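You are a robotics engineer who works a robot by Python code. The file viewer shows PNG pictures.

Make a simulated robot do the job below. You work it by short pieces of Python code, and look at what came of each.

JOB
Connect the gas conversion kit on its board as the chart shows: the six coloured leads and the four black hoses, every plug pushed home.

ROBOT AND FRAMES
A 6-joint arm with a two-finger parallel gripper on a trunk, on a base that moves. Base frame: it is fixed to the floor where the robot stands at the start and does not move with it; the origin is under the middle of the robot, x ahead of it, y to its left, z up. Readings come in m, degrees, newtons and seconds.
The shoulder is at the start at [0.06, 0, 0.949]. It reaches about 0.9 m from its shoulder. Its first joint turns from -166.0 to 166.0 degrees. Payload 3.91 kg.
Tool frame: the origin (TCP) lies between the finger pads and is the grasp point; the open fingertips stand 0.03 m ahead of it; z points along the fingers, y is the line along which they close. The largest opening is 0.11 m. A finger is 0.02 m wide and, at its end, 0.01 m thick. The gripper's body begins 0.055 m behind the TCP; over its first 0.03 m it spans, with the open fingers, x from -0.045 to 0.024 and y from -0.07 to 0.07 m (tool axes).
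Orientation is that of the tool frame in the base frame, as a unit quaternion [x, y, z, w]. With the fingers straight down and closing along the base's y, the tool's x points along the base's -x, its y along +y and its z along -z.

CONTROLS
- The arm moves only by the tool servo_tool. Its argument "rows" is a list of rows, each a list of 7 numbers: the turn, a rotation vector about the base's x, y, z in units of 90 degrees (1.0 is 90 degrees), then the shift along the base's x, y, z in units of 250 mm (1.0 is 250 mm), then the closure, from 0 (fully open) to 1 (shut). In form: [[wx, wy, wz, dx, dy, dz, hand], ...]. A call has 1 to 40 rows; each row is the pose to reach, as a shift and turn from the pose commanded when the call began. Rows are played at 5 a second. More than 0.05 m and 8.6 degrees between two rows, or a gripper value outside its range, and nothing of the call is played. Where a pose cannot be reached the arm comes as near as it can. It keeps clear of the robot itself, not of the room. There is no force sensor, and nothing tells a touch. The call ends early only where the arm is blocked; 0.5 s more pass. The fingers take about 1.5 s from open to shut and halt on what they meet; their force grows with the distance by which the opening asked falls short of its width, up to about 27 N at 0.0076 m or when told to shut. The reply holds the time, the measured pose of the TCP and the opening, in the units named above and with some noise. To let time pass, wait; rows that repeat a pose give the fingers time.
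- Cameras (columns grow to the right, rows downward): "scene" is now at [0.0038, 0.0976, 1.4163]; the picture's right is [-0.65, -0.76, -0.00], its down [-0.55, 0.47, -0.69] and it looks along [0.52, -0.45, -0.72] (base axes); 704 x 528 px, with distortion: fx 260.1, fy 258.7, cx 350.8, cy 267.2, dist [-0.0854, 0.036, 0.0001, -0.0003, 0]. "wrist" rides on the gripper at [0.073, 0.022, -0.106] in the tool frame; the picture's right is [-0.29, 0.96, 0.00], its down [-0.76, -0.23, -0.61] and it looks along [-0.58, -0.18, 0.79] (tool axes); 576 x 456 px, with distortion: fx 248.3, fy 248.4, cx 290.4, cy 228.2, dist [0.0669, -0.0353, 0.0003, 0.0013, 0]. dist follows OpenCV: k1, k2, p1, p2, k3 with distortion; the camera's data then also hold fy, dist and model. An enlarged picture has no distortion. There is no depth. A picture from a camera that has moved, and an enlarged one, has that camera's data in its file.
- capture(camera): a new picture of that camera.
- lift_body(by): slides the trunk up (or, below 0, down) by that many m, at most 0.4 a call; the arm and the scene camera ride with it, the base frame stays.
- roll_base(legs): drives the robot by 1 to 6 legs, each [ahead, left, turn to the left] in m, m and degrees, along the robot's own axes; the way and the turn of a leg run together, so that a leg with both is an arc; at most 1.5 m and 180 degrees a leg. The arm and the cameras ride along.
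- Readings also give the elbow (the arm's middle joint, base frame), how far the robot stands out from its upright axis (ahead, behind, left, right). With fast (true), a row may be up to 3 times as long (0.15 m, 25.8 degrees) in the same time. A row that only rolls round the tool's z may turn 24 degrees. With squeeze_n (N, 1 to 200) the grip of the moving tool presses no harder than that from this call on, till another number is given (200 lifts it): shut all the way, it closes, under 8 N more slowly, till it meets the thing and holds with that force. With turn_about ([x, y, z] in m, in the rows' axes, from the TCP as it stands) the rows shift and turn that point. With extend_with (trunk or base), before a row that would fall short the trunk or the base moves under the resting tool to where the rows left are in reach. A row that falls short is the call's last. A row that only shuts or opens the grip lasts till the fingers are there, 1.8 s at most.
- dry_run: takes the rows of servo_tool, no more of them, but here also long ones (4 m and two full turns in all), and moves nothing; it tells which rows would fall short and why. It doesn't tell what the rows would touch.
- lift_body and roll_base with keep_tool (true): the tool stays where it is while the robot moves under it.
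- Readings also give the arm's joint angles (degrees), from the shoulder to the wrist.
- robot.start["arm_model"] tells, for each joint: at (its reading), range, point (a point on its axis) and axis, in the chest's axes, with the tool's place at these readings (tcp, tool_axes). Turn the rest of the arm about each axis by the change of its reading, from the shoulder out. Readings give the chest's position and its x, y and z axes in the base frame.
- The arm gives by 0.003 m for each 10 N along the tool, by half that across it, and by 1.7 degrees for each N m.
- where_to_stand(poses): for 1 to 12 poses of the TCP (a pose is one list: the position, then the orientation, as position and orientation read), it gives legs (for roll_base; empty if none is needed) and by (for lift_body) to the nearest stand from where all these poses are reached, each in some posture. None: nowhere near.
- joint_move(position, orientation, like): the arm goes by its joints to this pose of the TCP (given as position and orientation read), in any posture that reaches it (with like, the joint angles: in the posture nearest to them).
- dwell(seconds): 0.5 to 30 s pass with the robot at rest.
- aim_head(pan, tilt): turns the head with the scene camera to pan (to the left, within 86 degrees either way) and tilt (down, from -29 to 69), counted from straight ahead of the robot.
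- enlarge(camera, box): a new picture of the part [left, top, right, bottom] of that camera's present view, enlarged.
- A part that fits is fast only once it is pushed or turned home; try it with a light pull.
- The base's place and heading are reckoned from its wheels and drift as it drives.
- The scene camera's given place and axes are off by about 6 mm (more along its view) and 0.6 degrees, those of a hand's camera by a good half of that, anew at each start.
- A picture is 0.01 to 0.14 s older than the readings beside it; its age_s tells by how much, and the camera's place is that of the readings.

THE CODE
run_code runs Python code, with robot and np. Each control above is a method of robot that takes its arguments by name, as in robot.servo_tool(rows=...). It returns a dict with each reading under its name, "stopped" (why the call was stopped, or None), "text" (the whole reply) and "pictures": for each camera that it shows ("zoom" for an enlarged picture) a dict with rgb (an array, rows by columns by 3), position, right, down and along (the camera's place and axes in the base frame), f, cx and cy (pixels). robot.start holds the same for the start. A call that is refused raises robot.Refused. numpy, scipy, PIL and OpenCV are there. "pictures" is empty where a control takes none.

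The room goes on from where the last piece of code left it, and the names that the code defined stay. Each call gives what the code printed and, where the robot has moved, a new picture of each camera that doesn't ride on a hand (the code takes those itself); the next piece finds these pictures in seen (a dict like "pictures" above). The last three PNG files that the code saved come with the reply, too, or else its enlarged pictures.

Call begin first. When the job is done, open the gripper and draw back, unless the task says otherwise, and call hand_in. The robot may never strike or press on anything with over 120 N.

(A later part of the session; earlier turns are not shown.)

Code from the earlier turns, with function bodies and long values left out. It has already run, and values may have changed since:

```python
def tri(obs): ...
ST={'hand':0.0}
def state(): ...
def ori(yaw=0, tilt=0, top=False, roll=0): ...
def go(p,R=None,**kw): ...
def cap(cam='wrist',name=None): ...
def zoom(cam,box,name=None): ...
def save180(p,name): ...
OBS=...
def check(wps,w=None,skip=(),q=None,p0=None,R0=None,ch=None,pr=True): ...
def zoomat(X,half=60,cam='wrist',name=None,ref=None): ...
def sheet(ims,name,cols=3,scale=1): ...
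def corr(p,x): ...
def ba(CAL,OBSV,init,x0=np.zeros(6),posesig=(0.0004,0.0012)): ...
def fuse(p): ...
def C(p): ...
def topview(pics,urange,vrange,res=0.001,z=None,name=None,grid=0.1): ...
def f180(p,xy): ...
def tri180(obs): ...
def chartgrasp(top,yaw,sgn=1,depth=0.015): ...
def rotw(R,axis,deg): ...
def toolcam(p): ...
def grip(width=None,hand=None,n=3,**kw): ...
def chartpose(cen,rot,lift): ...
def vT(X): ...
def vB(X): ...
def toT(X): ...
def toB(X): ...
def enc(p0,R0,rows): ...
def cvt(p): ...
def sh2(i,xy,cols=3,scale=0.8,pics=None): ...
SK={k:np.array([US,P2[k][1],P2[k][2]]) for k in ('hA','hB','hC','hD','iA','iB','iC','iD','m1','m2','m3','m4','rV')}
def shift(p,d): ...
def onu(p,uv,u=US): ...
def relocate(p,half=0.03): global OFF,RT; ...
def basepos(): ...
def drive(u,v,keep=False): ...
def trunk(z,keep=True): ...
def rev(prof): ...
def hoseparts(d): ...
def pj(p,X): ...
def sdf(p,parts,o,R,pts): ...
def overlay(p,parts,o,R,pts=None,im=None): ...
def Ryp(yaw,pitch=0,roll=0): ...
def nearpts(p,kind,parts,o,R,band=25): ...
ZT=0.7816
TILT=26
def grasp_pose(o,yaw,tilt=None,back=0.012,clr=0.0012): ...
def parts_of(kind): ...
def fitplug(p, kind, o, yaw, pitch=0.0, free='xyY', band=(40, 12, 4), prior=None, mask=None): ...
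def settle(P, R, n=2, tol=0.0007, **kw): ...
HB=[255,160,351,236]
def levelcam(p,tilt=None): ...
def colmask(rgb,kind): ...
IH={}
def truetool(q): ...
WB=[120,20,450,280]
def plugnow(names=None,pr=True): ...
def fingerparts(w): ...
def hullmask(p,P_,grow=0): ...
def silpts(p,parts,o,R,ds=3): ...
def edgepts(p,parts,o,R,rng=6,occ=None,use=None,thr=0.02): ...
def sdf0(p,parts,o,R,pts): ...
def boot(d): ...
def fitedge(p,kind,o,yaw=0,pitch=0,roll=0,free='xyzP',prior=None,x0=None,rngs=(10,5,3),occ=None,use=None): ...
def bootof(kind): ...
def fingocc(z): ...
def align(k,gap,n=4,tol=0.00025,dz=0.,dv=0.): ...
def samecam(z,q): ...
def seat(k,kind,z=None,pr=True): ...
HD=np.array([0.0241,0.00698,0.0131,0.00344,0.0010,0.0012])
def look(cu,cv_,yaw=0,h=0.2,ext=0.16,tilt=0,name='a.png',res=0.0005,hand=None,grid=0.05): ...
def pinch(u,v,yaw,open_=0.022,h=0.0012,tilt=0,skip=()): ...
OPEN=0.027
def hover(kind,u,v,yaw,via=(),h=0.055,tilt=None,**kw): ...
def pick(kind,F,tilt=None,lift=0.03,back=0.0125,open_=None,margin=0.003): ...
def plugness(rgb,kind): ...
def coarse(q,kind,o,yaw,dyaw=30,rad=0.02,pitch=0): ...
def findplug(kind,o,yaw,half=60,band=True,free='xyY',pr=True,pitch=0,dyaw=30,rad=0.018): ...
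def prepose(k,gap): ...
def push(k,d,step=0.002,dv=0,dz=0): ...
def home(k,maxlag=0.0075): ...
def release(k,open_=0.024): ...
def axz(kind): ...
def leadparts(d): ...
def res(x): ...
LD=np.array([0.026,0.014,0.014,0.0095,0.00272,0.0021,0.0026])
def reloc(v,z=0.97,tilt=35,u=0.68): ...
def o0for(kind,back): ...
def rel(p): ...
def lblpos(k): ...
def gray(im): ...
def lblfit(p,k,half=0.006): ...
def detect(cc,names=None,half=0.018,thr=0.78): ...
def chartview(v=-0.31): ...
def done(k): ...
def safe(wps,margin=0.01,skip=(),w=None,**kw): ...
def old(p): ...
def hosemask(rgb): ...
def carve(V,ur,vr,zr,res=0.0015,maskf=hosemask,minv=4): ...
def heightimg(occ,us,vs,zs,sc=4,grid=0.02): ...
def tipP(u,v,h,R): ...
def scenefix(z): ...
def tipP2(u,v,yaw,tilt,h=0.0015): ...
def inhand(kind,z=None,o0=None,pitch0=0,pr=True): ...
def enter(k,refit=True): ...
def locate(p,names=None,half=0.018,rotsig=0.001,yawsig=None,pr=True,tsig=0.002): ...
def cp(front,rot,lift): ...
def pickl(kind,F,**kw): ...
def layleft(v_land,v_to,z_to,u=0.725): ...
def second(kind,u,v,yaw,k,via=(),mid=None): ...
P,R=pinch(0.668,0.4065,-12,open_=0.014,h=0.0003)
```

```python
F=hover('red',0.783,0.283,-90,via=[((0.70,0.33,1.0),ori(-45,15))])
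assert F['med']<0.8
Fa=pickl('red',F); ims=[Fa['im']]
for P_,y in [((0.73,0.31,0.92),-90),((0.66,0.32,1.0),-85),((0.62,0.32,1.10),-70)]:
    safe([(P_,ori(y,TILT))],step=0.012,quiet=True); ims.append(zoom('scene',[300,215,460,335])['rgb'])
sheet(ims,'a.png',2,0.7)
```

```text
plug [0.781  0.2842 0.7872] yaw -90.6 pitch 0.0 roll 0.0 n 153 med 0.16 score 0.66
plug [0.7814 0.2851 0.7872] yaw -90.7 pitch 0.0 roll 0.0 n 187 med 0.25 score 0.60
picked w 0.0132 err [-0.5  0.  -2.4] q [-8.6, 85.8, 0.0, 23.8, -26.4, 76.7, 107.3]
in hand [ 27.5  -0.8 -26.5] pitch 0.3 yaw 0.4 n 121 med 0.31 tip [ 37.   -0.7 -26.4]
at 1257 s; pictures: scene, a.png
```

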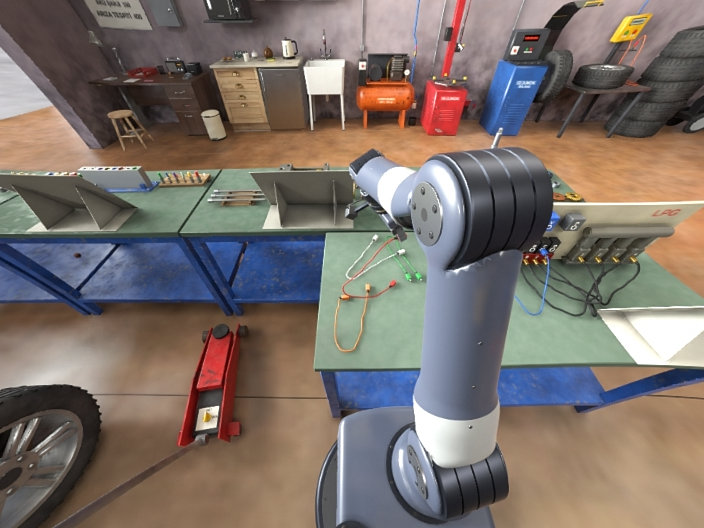

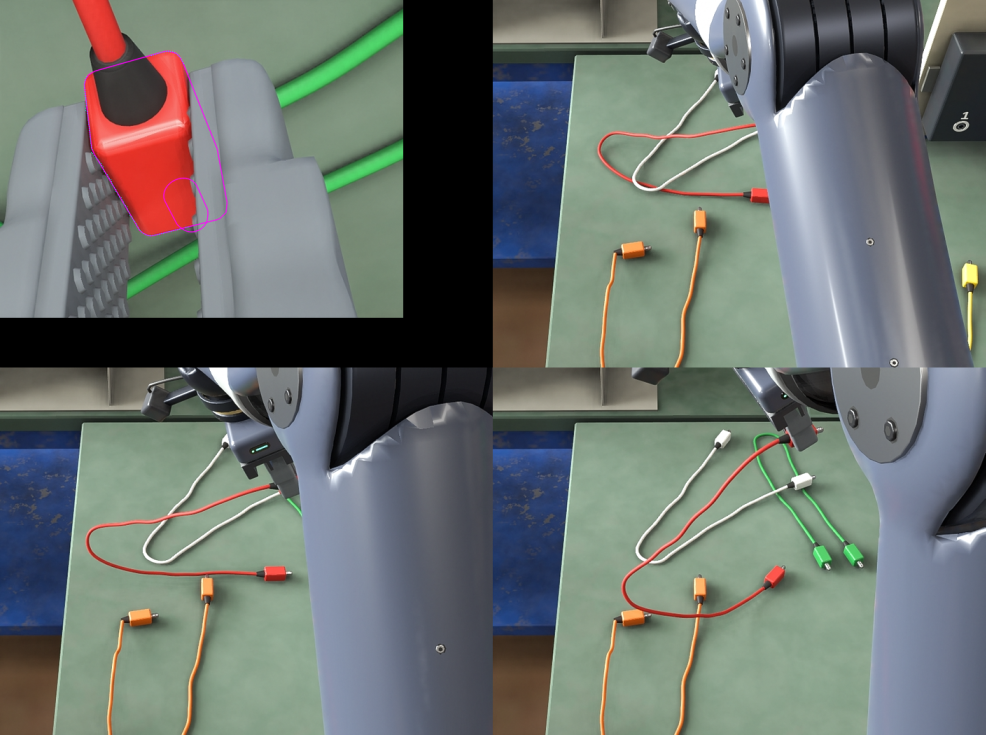

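```python
trunk(1.13)
safe([((0.66,0.27,1.24),ori(-45,TILT)),((0.70,0.27,1.37),ori(0,TILT))],step=0.012,astep=4,quiet=True); robot.dwell(seconds=4); state(); a1=cap('scene')
safe([((0.70,0.40,1.37),ori(0,TILT))],step=0.008,quiet=True); robot.dwell(seconds=2)
drive(0.05,-0.07); robot.dwell(seconds=5); state(); a2=cap('scene')
sheet([a1['rgb'][100:400,300:600],a2['rgb'][100:400,220:520]],'a.png',2,1.4)
```

```text
chest z 1.1271 None [0.6195 0.3214 1.1017]
base [ 0.053  -0.0767  0.2163] None tool [0.6928 0.0242 1.3696]
at 1287 s; pictures: scene, a.png
```

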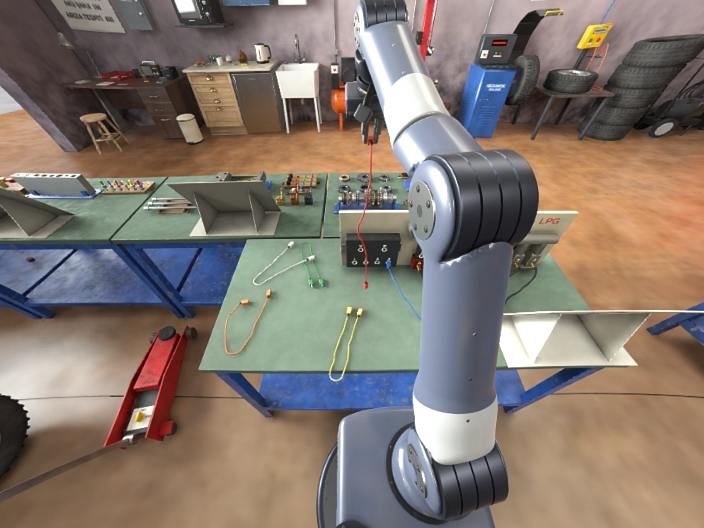

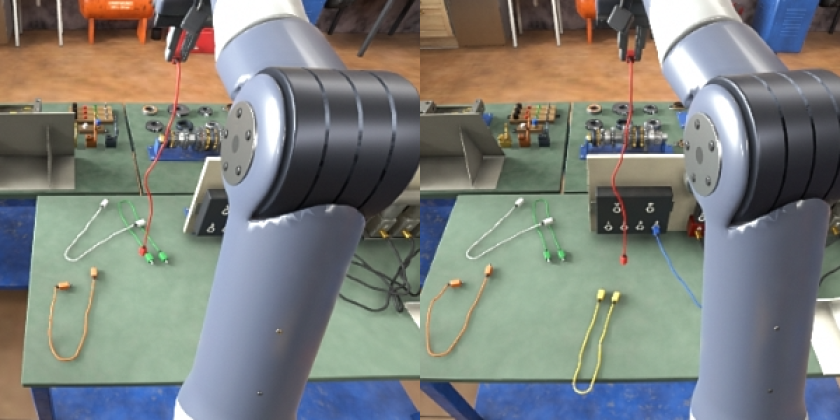

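```python
print(tri([(rel(a1),(300+143/1.4,100+250/1.4)),(rel(a2),(366,285))]))
print(tri([(rel(a1),(300+146/1.4,100+182/1.4)),(rel(a2),(358,228))]))
Fb=inhand('red'); w=cap('wrist'); sheet([Fb['im'],w['rgb']],'a.png',2,0.8)
```

```text
(array([-0.0508,  0.0027, -0.4826]), [array([0.6, 3.3]), array([-0.6, -3.3])])
(array([-0.05  ,  0.0333, -0.2462]), [array([ 0.1, -0.8]), array([-0. ,  0.8])])
in hand [ 27.4  -0.9 -26.5] pitch -0.2 yaw -0.1 n 120 med 0.44 tip [ 36.9  -0.9 -26.5]
at 1287 s; pictures: a.png
```

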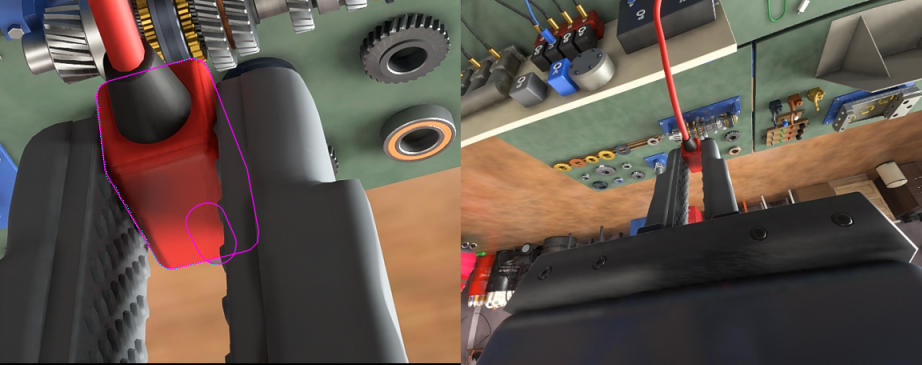

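```python
def lay(land,to,hang=(-0.05,0,-0.485)):
    R=ori(0,TILT); a=np.array([land[0]-hang[0],land[1]-hang[1]]); b=np.array(to[:2]); z0=ZT-hang[2]
    safe([((a[0],a[1],1.36),R)],step=0.01,quiet=True); robot.dwell(seconds=5)
    safe([((a[0],a[1],z0+0.01),R),((*(a+0.12*(b-a)),z0-0.06),R),((*(a+0.55*(b-a)),max(1.09,to[2]+0.05)),R),(to,R)],step=0.014,quiet=True); state()
lay((0.465,-0.25),(0.69,-0.033,0.93))
s_a=zoom('scene',[310,220,530,385]); trunk(1.06)
p=zoom('wrist',WB); relocate(p,half=0.024)
sheet([s_a['rgb'],p['rgb']],'a.png',2,0.9)
```

```text
chest z 1.061 None [ 0.6897 -0.0314  0.9317]
locate ['iA', 'c1', 'c2', 'cV', 'cP', 'LhA', 'LiA', 'Lc1', 'Lc2'] shift mm [-1.6 -0.  -0.8] deg [-0.04 -0.   -0.21] rms 0.31
at 1311 s; pictures: scene, a.png
```

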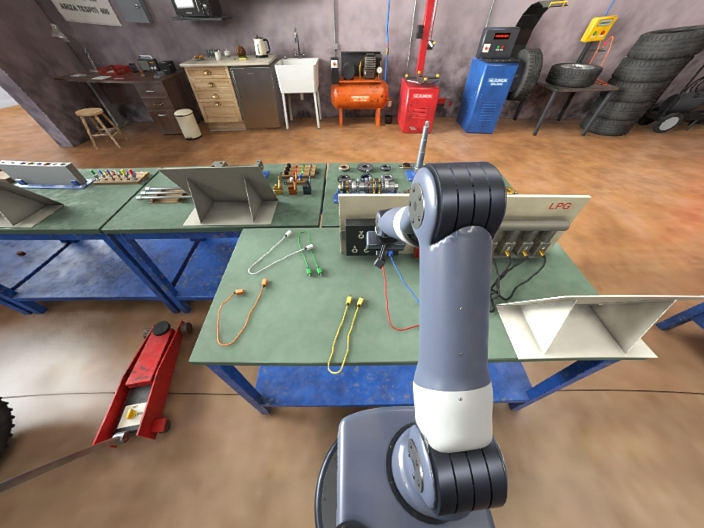

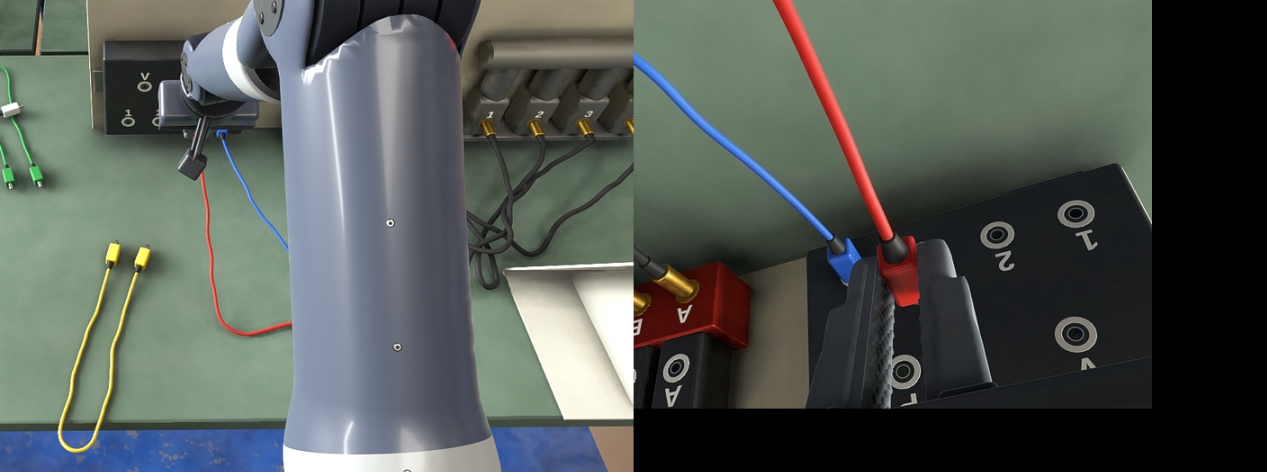

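```python
import inspect
print(ST['pc'], state() if False else '')
```

```text
[ 0.6881 -0.0318  0.9317] 
at 1311 s; pictures: none, as the robot has not moved
```

```python
enter('c3'); home('c3',maxlag=0.0078); zb=zoom('wrist',HB)
print(ST['depth'],ST['lag'],IH['Lp'])
if ST['depth']>=IH['Lp']-0.002:
    F=release('c3'); done('c3')
    sheet([ST['za']['rgb'],zb['rgb'],F['im']],'a.png',3,0.8)
else:
    sheet([ST['za']['rgb'],zb['rgb']],'a.png',2,1)
```

```text
in hand [ 27.   -0.8 -26.1] pitch -0.4 yaw 0.1 n 116 med 0.20 tip [ 36.5  -0.8 -26.2]
locate ['c2', 'Lc2'] shift mm [ 0.2 -0.8 -0.5] deg [ 0.  0. -0.] rms 0.21
 tip err mm [-13.2   -0.9   -2.13] axis deg [-0.1  -0.53] cmd-read [ 0.6 -0.3  1.8]
 tip err mm [0.46 0.44 0.  ] axis deg [-0.1 -0. ] cmd-read [-0.5  0.1  1.4]
  tip [-0.1 -0.   0. ] lag 0.6 ax [-0.1 -0.1]
  tip [ 2.1  0.1 -0.1] lag 1.3 ax [-0.2 -0.3]
  tip [ 3.3 -0.1  0.1] lag 3.1 ax [-0.2 -0.3]
  tip [4.5 0.  0.1] lag 4.9 ax [-0.1 -0.8]
  tip [ 5.4 -0.   0.1] lag 5.6 ax [-0.2 -0.8]
  tip [ 5.7  0.  -0. ] lag 6.7 ax [-0.2 -0.8]
  tip [ 8.8  0.  -0.1] lag 5.2 ax [-0.2 -0.7]
  tip [ 9.8 -0.  -0.1] lag 5.7 ax [-0.1 -0.7]
  tip [ 9.9 -0.  -0.1] lag 7.1 ax [-0.1 -0.7]
0.009857555426301401 0.007099853329460837 0.0095
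  tip [ 9.7 -0.   0. ] lag -0.9 ax [-0.2  0.1]
seat c3 offset mm [ 0.17 -0.01  0.02] n 154 med 0.25 roll 0.1
at 1330 s; pictures: scene, a.png
```

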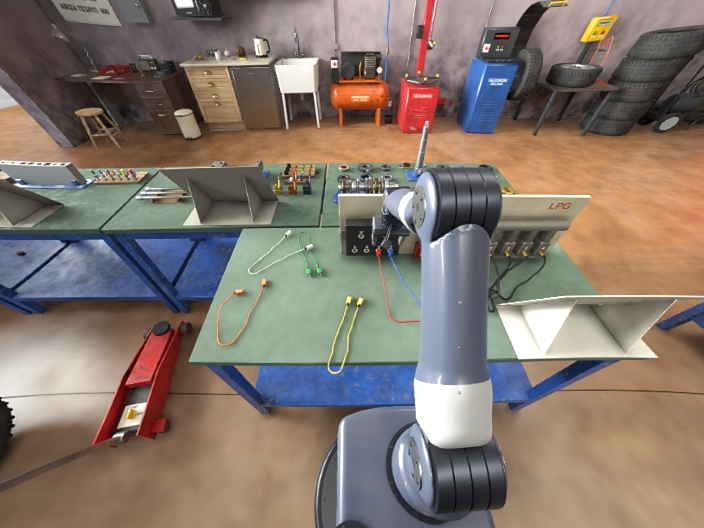

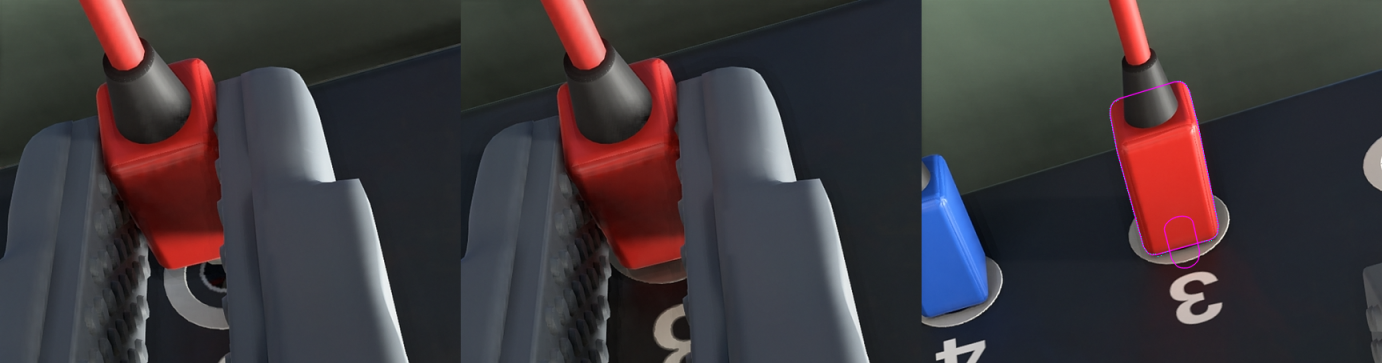

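```python
safe([((0.62,-0.08,1.02),ori(0,10))],quiet=True)
z,t=look(0.53,-0.17,0,h=0.22,ext=0.2,res=0.0005)
```

```text
at [ 0.5304 -0.1702  1.0002] err mm [ 0.4 -0.2 -1.4] deg [-0.02  0.11 -0.13] w 0.0773 q [12.7, 28.9, 0.0, 90.2, 0.0, 61.0, -12.6]
at 1334 s; pictures: scene, a.png
```

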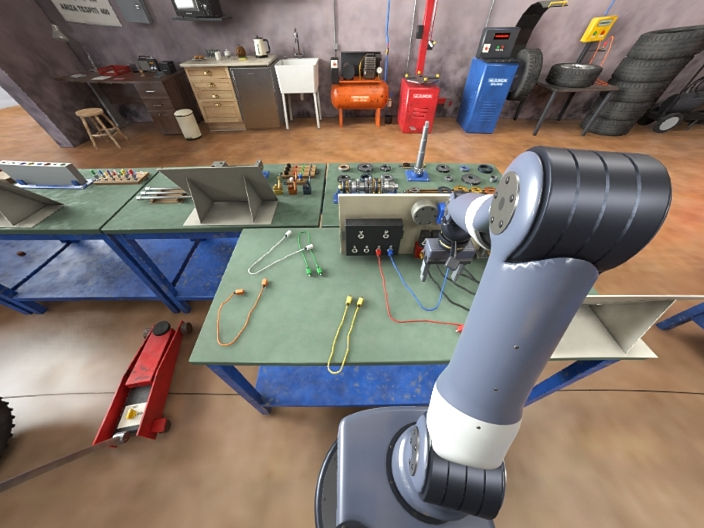

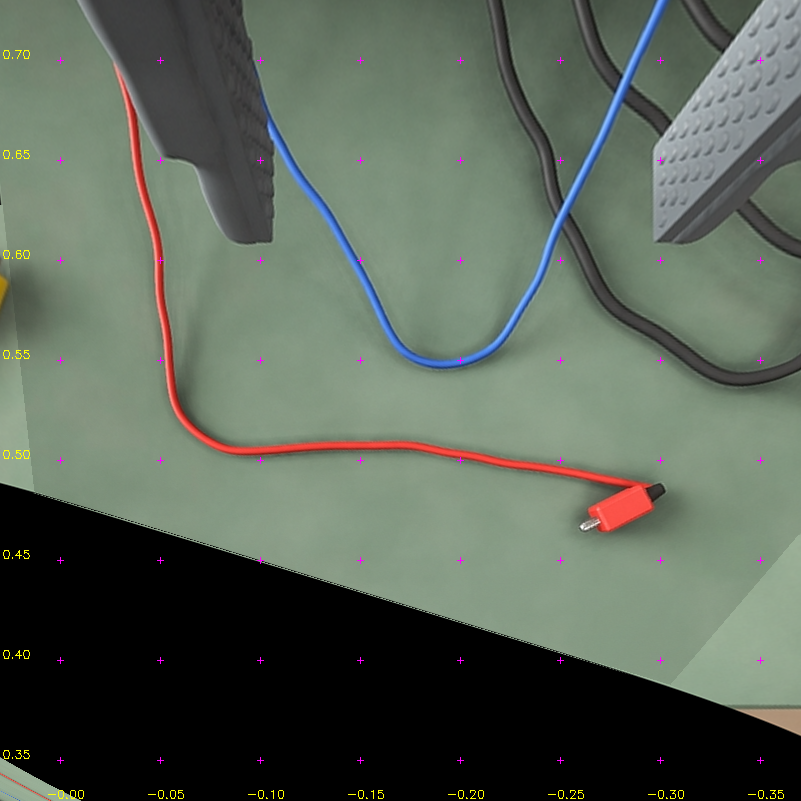

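```python
print(LD,HD, list(OBS))
z=zoomat(np.array([0.477,-0.28,ZT+0.005]),70)
save180(z['rgb'],'a.png') if False else sheet([z['rgb'][::-1,::-1]],'a.png',1,1.5)
```

```text
[0.026  0.014  0.014  0.0095 0.0027 0.0021 0.0026] [0.0241 0.007  0.0131 0.0034 0.001  0.0012] ['table', 'board', 'ctrl', 'rail', 'red', 'man', 'chart', 'chartbase', 'chartgus0', 'chartgus1', 'chartgus2', 'plugm2', 'plughD', 'plughC', 'plugm4', 'plughB', 'plugm3', 'plugm1', 'plughA', 'plugiC', 'plugc4', 'plugc3']
at 1334 s; pictures: a.png
```

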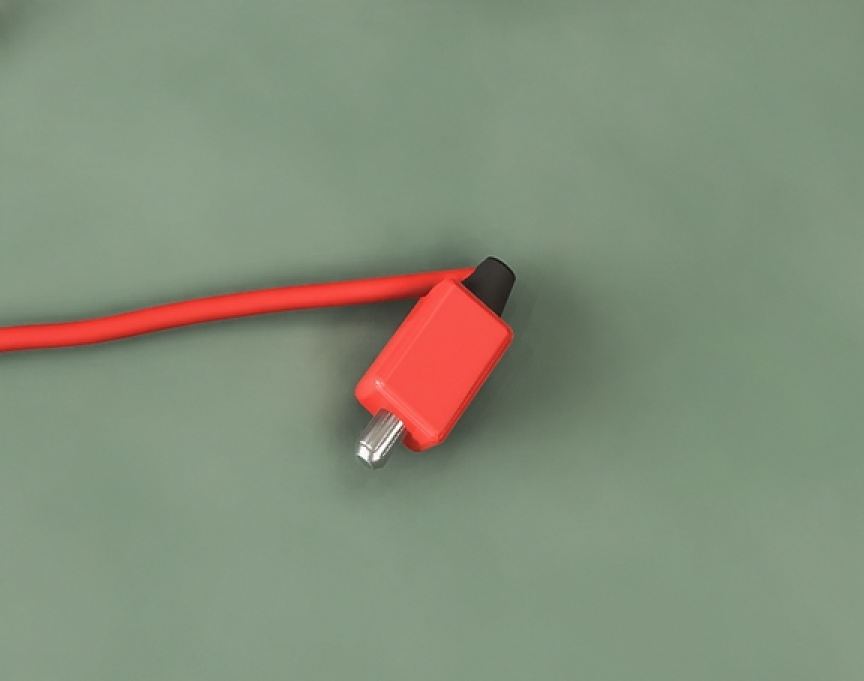

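```python
o=np.array([0.471,-0.268,axz('red')])
safe([((0.477,-0.28,ZT+0.03+0.06),ori(-62,0))],hand=1-0.06/0.11,w=0.077)
F=findplug('red',o,118,dyaw=25)
sheet([F['im'],cap('wrist')['rgb']],'a.png',2)
print(OPEN)
```

```text
at [ 0.4794 -0.2801  0.8717] err mm [ 2.4 -0.1  0.1] deg [ 0.12  0.32 -0.23] w 0.0602 q [29.3, 42.4, 0.0, 96.7, 0.1, 41.2, 32.9]
plug [ 0.4696 -0.2675  0.7872] yaw 116.8 pitch 0.0 roll 0.0 n 139 med 0.18 score 0.75
0.027
at 1337 s; pictures: scene, a.png
```

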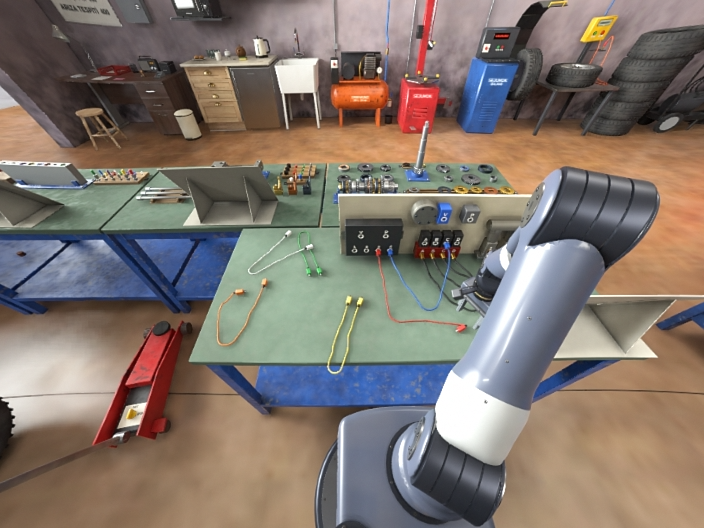

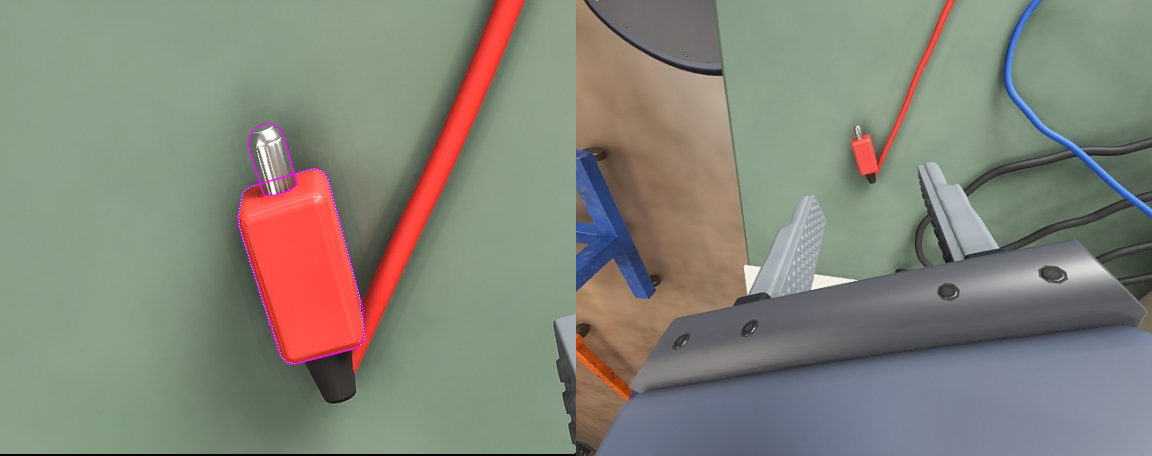

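```python
a=np.array([np.cos(np.radians(F['yaw'])),np.sin(np.radians(F['yaw'])),0]); c=F['o']-0.010*a
y0=F['yaw']-180
P,R=pinch(c[0],c[1],y0,open_=0.022,h=0.005)
z1=zoom('wrist',HB)
boot=F['o']-0.036*a
wps=[(P+[0,0,0.012],R)]
for s in np.linspace(0,1,9)[1:]:
    yy=F['yaw']+s*168; aa=np.array([np.cos(np.radians(yy)),np.sin(np.radians(yy)),0])
    b=boot+s*np.array([-0.008,0.004,0]); p=b+0.026*aa; p[2]=P[2]+0.012
    wps.append((p,ori(yy-180,0)))
wps.append((p-[0,0,0.0115],ori(yy-180,0)))
safe(wps,margin=0.003,step=0.012,astep=8); 
grip(0.03,n=3); go(ST['pc']+[0,0,0.06],step=0.015,quiet=True); state()
sheet([z1['rgb'],cap('wrist')['rgb']],'a.png',2)
print(p+0.01*aa,yy-360)
```

```text
at [ 0.4755 -0.276   0.8755] err mm [ 1.3  0.4 -1.1] deg [0.28 0.38 0.05] w 0.0221 q [29.0, 41.4, 0.0, 97.6, 0.0, 41.3, 34.1]
settled err [0.1 0.  0.2] [-0.3  -0.13 -0.43]
pinched 0.0128 [-0.3  0.9  0.2]
sim ok maxerr 0.0000 min [  29.   47.    0.   91.   -0.   32. -138.] max [35. 52.  0. 99.  0. 38. 35.] end [  33.   52.    0.   91.    0.   37. -138.] maxstep 4.0
  clear mm [('cam-chart', 0), ('fing-table', 6), ('body-chart', 49), ('wrist-chart', 70)]
Traceback (most recent call last):
  File "code135", line 12, in <module>
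    safe(wps,margin=0.003,step=0.012,astep=8);
    ~~~~^^^^^^^^^^^^^^^^^^^^^^^^^^^^^^^^^^^^^
  File "code81", line 11, in safe
    check(wps,w,skip); raise RuntimeError('unsafe path')
                       ^^^^^^^^^^^^^^^^^^^^^^^^^^^^^^^^^
RuntimeError: unsafe path
at 1343 s; pictures: scene, 1758_zoom.png
```

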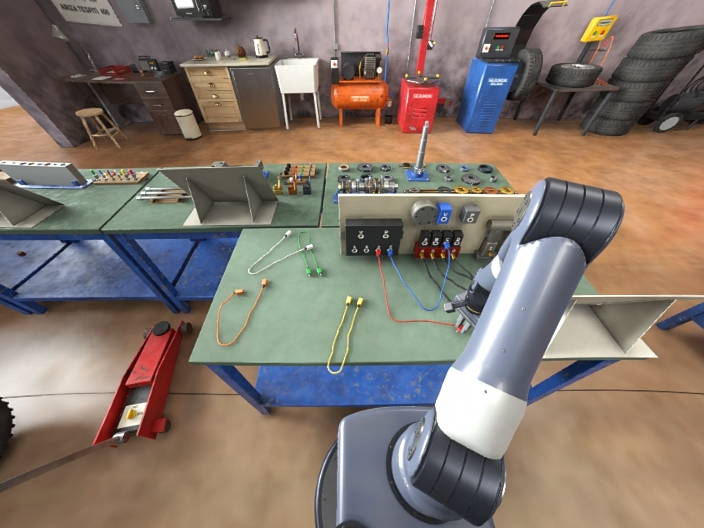

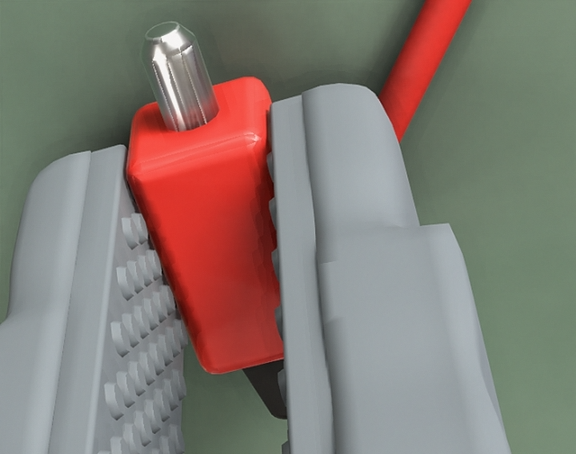

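```python
wps=[(P+[0,0,0.012],R)]
for s in np.linspace(0,1,9)[1:]:
    yy=F['yaw']+s*168; aa=np.array([np.cos(np.radians(yy)),np.sin(np.radians(yy)),0])
    b=boot+s*np.array([-0.02,0.05,0]); p=b+0.026*aa; p[2]=P[2]+0.012
    wps.append((p,ori(yy-180,0)))
wps.append((p-[0,0,0.0115],ori(yy-180,0)))
check(wps)
safe(wps,margin=0.003,step=0.012,astep=8); 
grip(0.03,n=3); go(ST['pc']+[0,0,0.06],step=0.015,quiet=True); state()
sheet([z1['rgb'],cap('wrist')['rgb']],'a.png',2)
print(p+0.01*aa,yy-360)
```

```text
sim ok maxerr 0.0000 min [  29.   46.    0.   98.   -0.   32. -134.] max [ 32.  49.   0. 102.   0.  34.  35.] end [  29.   49.    0.   98.    0.   32. -134.] maxstep 4.0
  clear mm [('fing-table', 6), ('cam-chart', 46), ('body-chart', 75), ('body-table', 91)]
at [ 0.4735 -0.2744  0.8164] err mm [ 1.   0.3 -0.7] deg [-0.31 -0.1  -0.03] w 0.0127 q [28.8, 49.2, 0.0, 98.4, -0.3, 32.0, -133.3]
[ 0.4751 -0.2844  0.8286] -75.1711075421859
at 1351 s; pictures: scene, a.png
```

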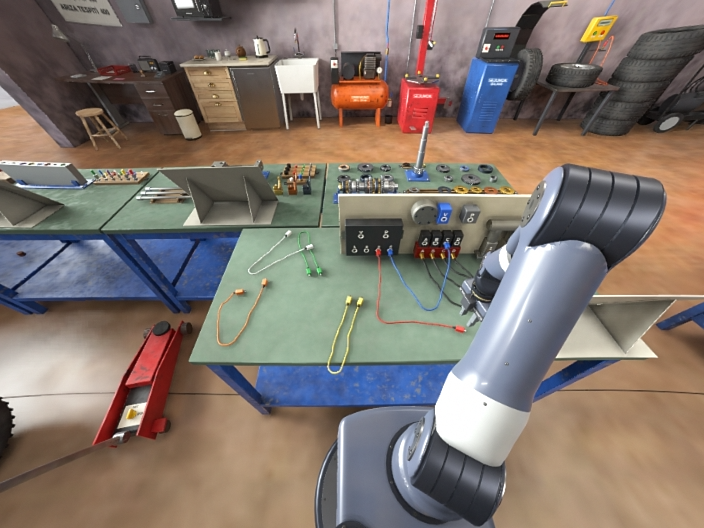

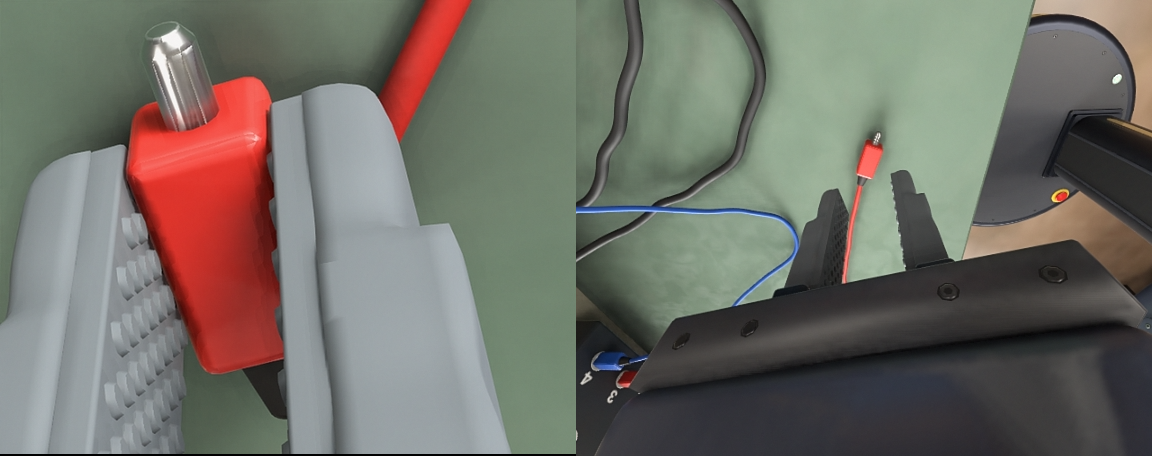

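```python
w=cap('wrist'); t,_=topview([w],(0.40,0.56),(-0.36,-0.20),0.0004,grid=0.02)
F=findplug('red',np.array([0.468,-0.29,axz('red')]),-100,dyaw=30)
sheet([t,F['im']],'a.png',2)
```

```text
plug [ 0.4686 -0.284   0.7872] yaw -110.8 pitch 0.0 roll 0.0 n 134 med 0.23 score 0.76
at 1352 s; pictures: scene, a.png
```

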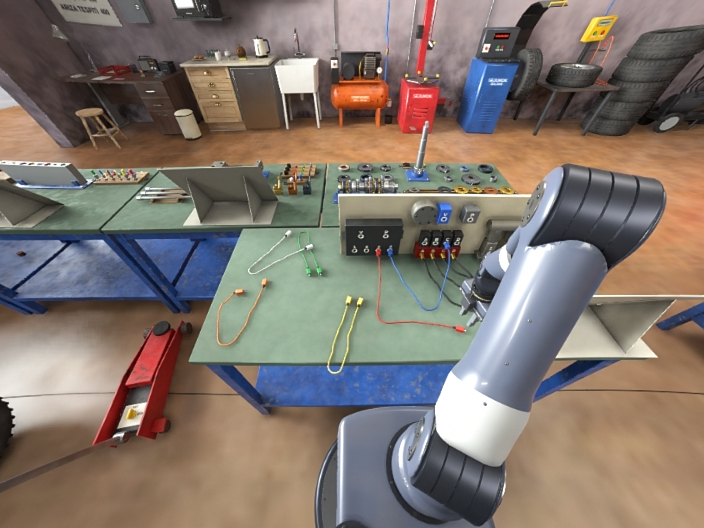

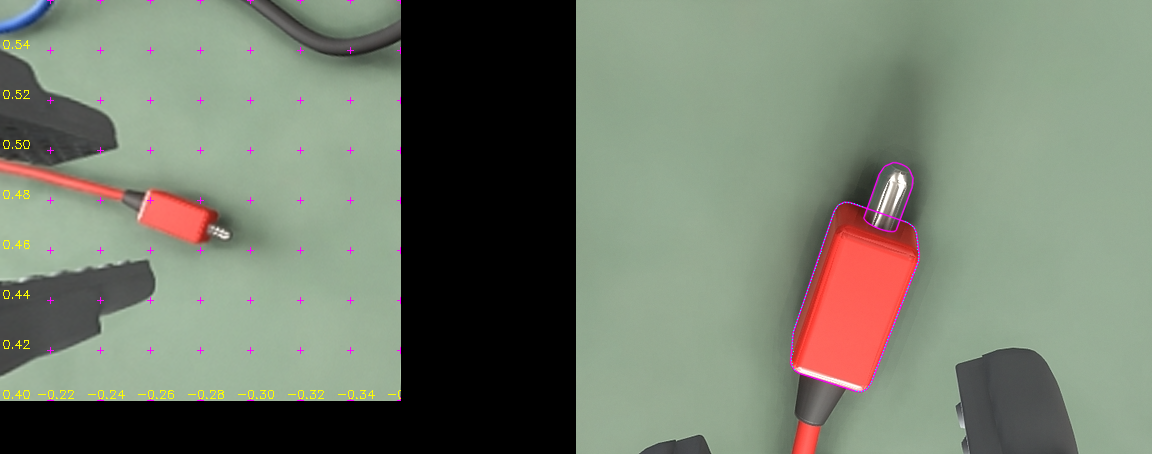

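```python
via=[((0.48,-0.2,0.92),ori(60,0)),((0.5,-0.2,0.92),ori(-20,0)),((0.5,-0.22,0.92),ori(-100,15))]
mid=[((0.49,-0.265,0.90),ori(-95,TILT)),((0.55,-0.26,0.94),ori(-45,TILT))]
second('red',0.4686,-0.284,-110.8,'iB',via=via,mid=mid)
```

```text
plug [ 0.4675 -0.2843  0.7872] yaw -110.9 pitch 0.0 roll 0.0 n 154 med 0.22 score 0.65
plug [ 0.4675 -0.2858  0.7872] yaw -110.9 pitch 0.0 roll 0.0 n 186 med 0.21 score 0.59
picked w 0.0127 err [1.2 1.  1.2] q [14.1, 52.5, 0.0, 98.2, -42.0, 40.4, 131.7]
in hand [ 27.7  -0.8 -27.1] pitch 0.0 yaw 0.1 n 120 med 0.30 tip [ 37.2  -0.7 -27.1]
in hand [ 27.5  -0.9 -26.9] pitch 0.6 yaw -0.2 n 122 med 0.40 tip [ 37.   -0.9 -26.8]
in hand [ 27.4  -0.8 -26.9] pitch 0.4 yaw -0.3 n 117 med 0.22 tip [ 36.9  -0.9 -26.8]
locate ['iA', 'iD', 'LhA', 'LhC', 'LhD', 'LiA', 'LiD'] shift mm [-1.1 -0.8 -0.1] deg [ 0.  0. -0.] rms 0.22
 tip err mm [-11.55  -0.27  -1.83] axis deg [-0.38  0.36] cmd-read [-2.6 -1.   1. ]
 tip err mm [-1.03  0.07  0.08] axis deg [ 0.1  -0.29] cmd-read [-0.2 -0.3  0.6]
  tip [-0.5 -0.2  0.4] lag -0.5 ax [ 0.1 -0.3]
  tip [0.8 0.1 0.4] lag 1.2 ax [ 0.1 -0.3]
  tip [1.6 0.1 0.5] lag 1.8 ax [ 0.1 -0.4]
  tip [3.3 0.  0.4] lag 3.2 ax [ 0.1 -0.5]
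  tip [4.4 0.  0.4] lag 5.1 ax [ 0.1 -0.8]
  tip [5.2 0.  0.4] lag 5.7 ax [-0.  -1.1]
  tip [ 8.2 -0.   0.3] lag 4.3 ax [ 0.  -0.9]
  tip [8.9 0.  0.3] lag 5.0 ax [-0.  -0.9]
  tip [ 9.2 -0.   0.3] lag 6.2 ax [ 0.1 -0.9]
  tip [ 9.3 -0.   0.3] lag 7.7 ax [ 0.1 -1. ]
  tip [ 9.3 -0.   0.4] lag -1.0 ax [0.1 0.2]
seat iB offset mm [ 0.24 -0.15  0.02] n 151 med 0.49 roll -0.4
at 1393 s; pictures: scene, a.png
```

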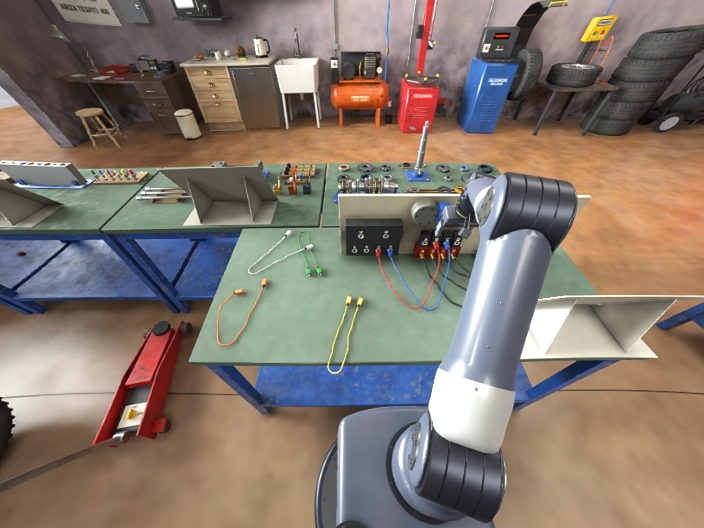

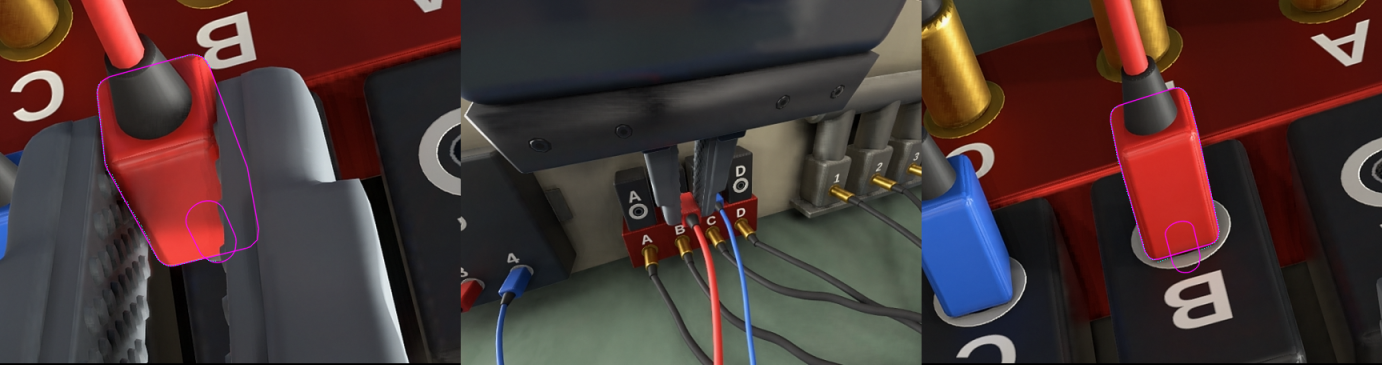

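```python
safe([((0.64,-0.2,1.02),ori(0,15))],quiet=True)
z,t=look(0.56,0.04,0,h=0.2,ext=0.18,res=0.0005)
```

```text
at [0.559  0.0406 0.9787] err mm [-1.   0.6 -2.9] deg [-0.47  0.03 -0.37] w 0.0777 q [-14.7, 34.9, 0.0, 84.6, -0.4, 60.6, 15.2]
at 1397 s; pictures: scene, a.png
```

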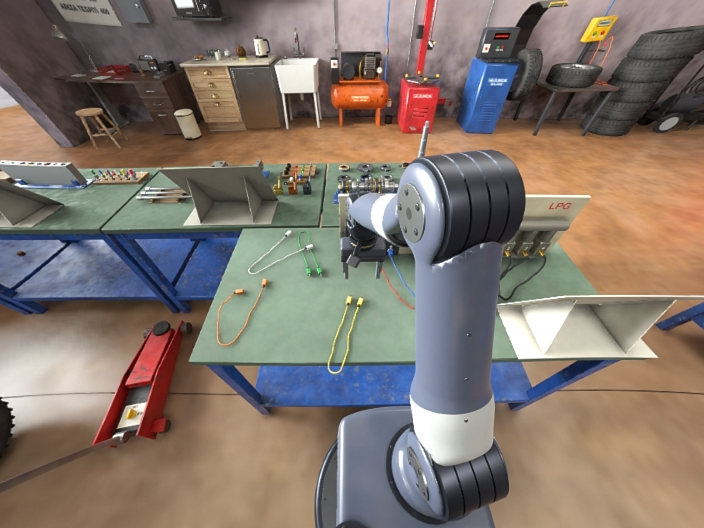

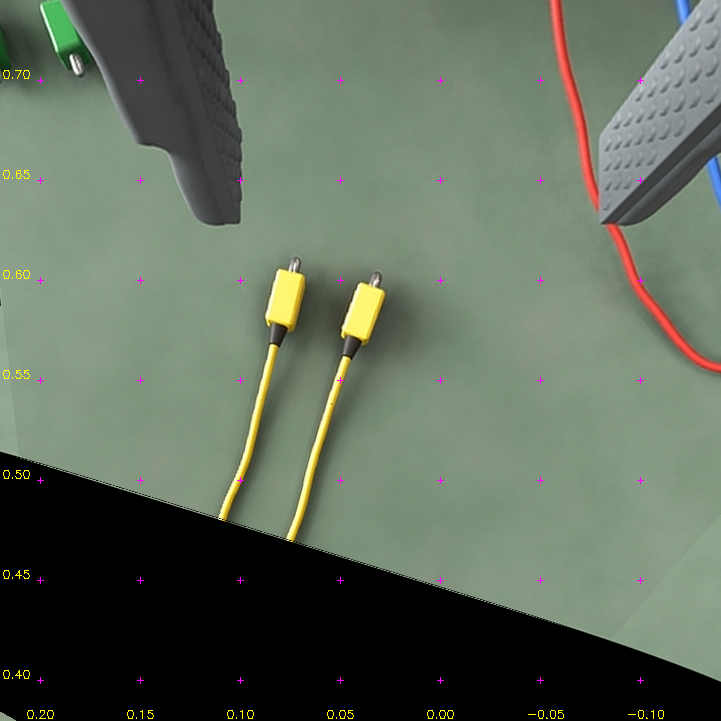

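```python
mid=[((0.565,0.03,0.93),ori(-12,TILT)),((0.60,-0.10,0.98),ori(-12,TILT)),((0.66,-0.19,0.97),ori(-5,TILT))]
second('yellow',0.595,0.034,-14,'iA',mid=mid)
```

```text
plug [0.5947 0.0351 0.7872] yaw -20.3 pitch 0.0 roll 0.0 n 154 med 0.07 score 0.57
plug [0.5941 0.0352 0.7872] yaw -20.4 pitch 0.0 roll 0.0 n 189 med 0.16 score 0.50
picked w 0.0128 err [-1.  -0.1  0.4] q [-22.1, 52.0, 0.0, 99.7, -63.5, 19.3, 101.4]
in hand [ 28.9  -0.7 -26.6] pitch 0.3 yaw 0.3 n 114 med 0.52 tip [ 38.4  -0.6 -26.6]
in hand [ 28.6  -0.8 -26.4] pitch 0.7 yaw 0.1 n 116 med 0.19 tip [ 38.1  -0.8 -26.3]
in hand [ 28.5  -0.8 -26.4] pitch 0.5 yaw 0.0 n 116 med 0.16 tip [ 38.   -0.8 -26.3]
locate ['iD', 'LhC', 'LiC'] shift mm [ 0.  -1.3  0.1] deg [ 0. -0. -0.] rms 0.13
 tip err mm [-13.09  -0.06  -1.77] axis deg [0.11 0.33] cmd-read [ 0.1 -1.3  0.8]
 tip err mm [-0.27 -0.    0.35] axis deg [0.12 0.36] cmd-read [-0.  -2.2  1.5]
  tip [-0.4  0.1  0.6] lag 0.1 ax [0.1 0.3]
  tip [1.9 0.1 0.5] lag 0.9 ax [-0. -0.]
  tip [3.1 0.  0.4] lag 2.7 ax [ 0.  -0.1]
  tip [4.3 0.  0.4] lag 4.4 ax [ 0.  -0.4]
  tip [ 7.9 -0.1  0.3] lag 3.8 ax [ 0.2 -0.3]
  tip [ 9.3 -0.   0.3] lag 3.9 ax [ 0.2 -0.4]
  tip [9.4 0.  0.3] lag 5.3 ax [ 0.1 -0.6]
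  tip [9.4 0.  0.2] lag -0.9 ax [0.1 0.2]
seat iA offset mm [0.22 0.05 0.03] n 152 med 0.49 roll -0.3
at 1430 s; pictures: scene, a.png
```

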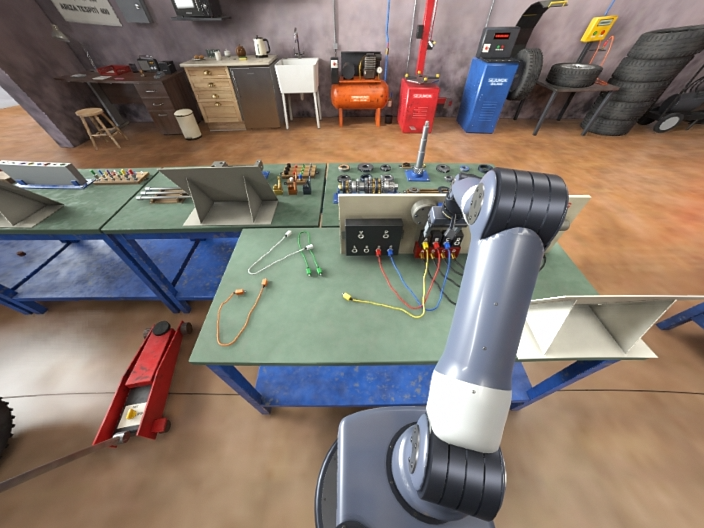

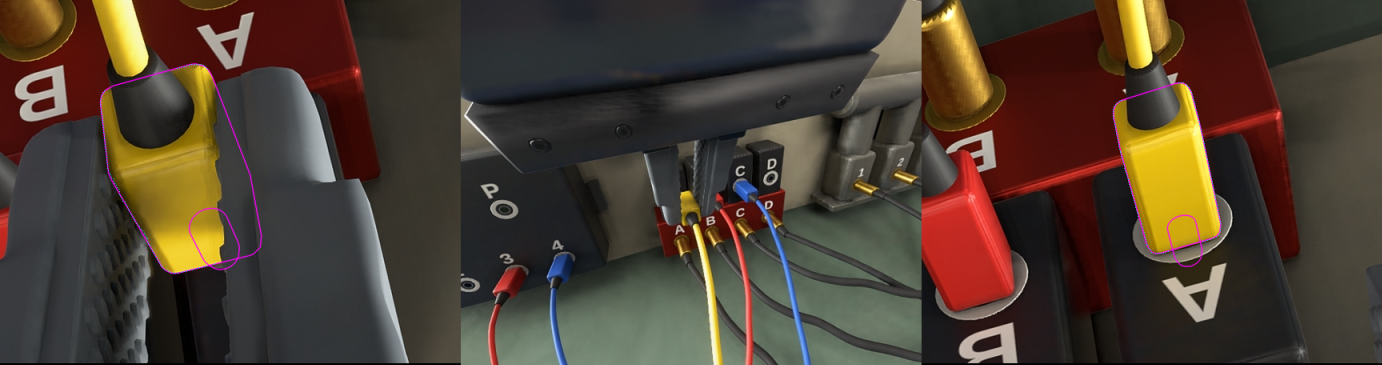

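```python
safe([((0.64,-0.16,1.02),ori(0,15))],quiet=True)
z,t=look(0.58,0.04,0,h=0.2,ext=0.14,res=0.0004)
```

```text
at [0.5795 0.0404 0.9824] err mm [-0.5  0.4  0.8] deg [-0.42  0.39  0.21] w 0.077 q [-14.1, 37.5, 0.0, 79.9, -0.3, 63.1, 14.1]
at 1434 s; pictures: scene, a.png
```

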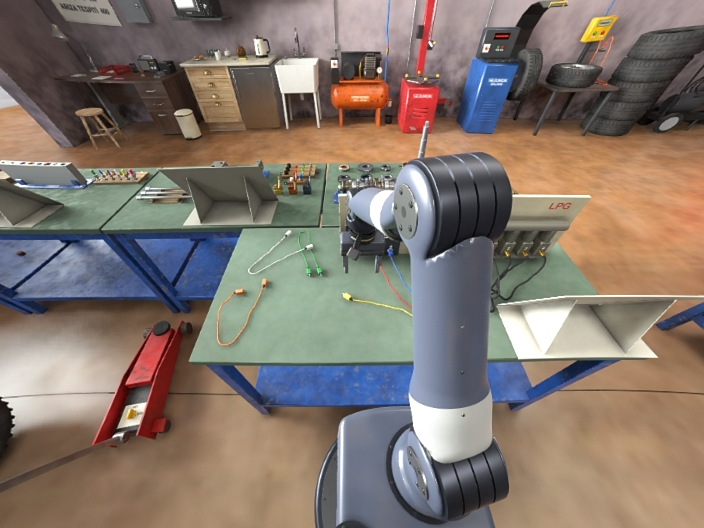

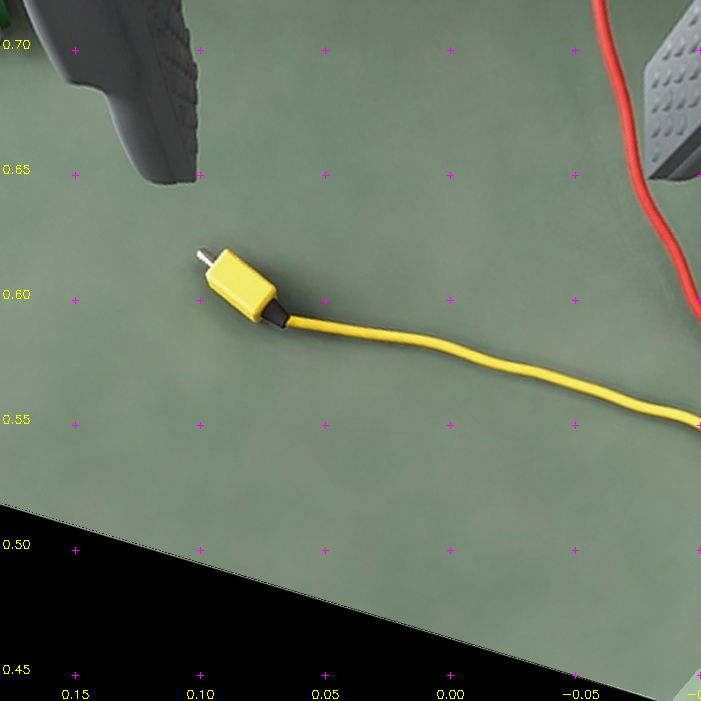

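```python
mid=[((0.61,0.06,0.90),ori(35,TILT))]
second('yellow',0.613,0.093,52,'c1',mid=mid)
```

```text
plug [0.6155 0.0946 0.7872] yaw 51.2 pitch 0.0 roll 0.0 n 153 med 0.22 score 0.58
plug [0.6149 0.0951 0.7872] yaw 51.2 pitch 0.0 roll 0.0 n 192 med 0.32 score 0.53
picked w 0.0131 err [-0.7  1.6 -0.6] q [-10.6, 54.5, 0.0, 92.5, 52.6, 20.7, -88.2]
in hand [ 27.4  -0.8 -26.1] pitch 1.4 yaw 0.6 n 118 med 0.35 tip [ 36.9  -0.7 -25.9]
in hand [ 26.8  -1.  -26.6] pitch -0.9 yaw -0.1 n 107 med 0.31 tip [ 36.3  -1.  -26.8]
in hand [ 26.8  -0.7 -25.8] pitch 0.8 yaw 0.4 n 123 med 0.39 tip [ 36.3  -0.7 -25.7]
no landmarks
 tip err mm [-13.56   2.41  -1.04] axis deg [0.12 0.51] cmd-read [-0.  -2.7  1.7]
 tip err mm [-0.54 -0.66  0.04] axis deg [0.23 0.02] cmd-read [ 0.7 -1.4  0.1]
 tip err mm [-0.59 -0.72 -0.05] axis deg [0.24 0.02] cmd-read [ 1.2 -0.8  0.1]
 tip err mm [ 0.28 -0.2  -0.19] axis deg [ 0.22 -0.01] cmd-read [ 1.5 -0.3  1.6]
  tip [ 1.1 -1.4 -0.7] lag -0.8 ax [0.2 0. ]
  tip [2.2 0.  0.1] lag 1.1 ax [ 0.5 -0.2]
  tip [3.5 0.6 0.4] lag 2.8 ax [ 0.4 -0.2]
  tip [4.9 0.1 0.1] lag 4.4 ax [ 0.5 -0.7]
  tip [ 8.6 -0.2 -0.1] lag 3.7 ax [ 0.4 -0.7]
  tip [10.1 -0.2 -0.2] lag 3.7 ax [ 0.4 -0.6]
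  tip [10.  -0.2 -0.2] lag 5.2 ax [ 0.4 -0.6]
  tip [10.5 -0.4 -0.3] lag -1.4 ax [0.4 0. ]
seat c1 offset mm [ 0.39 -0.27  0.01] n 151 med 0.55 roll -0.5
at 1466 s; pictures: scene, a.png
```

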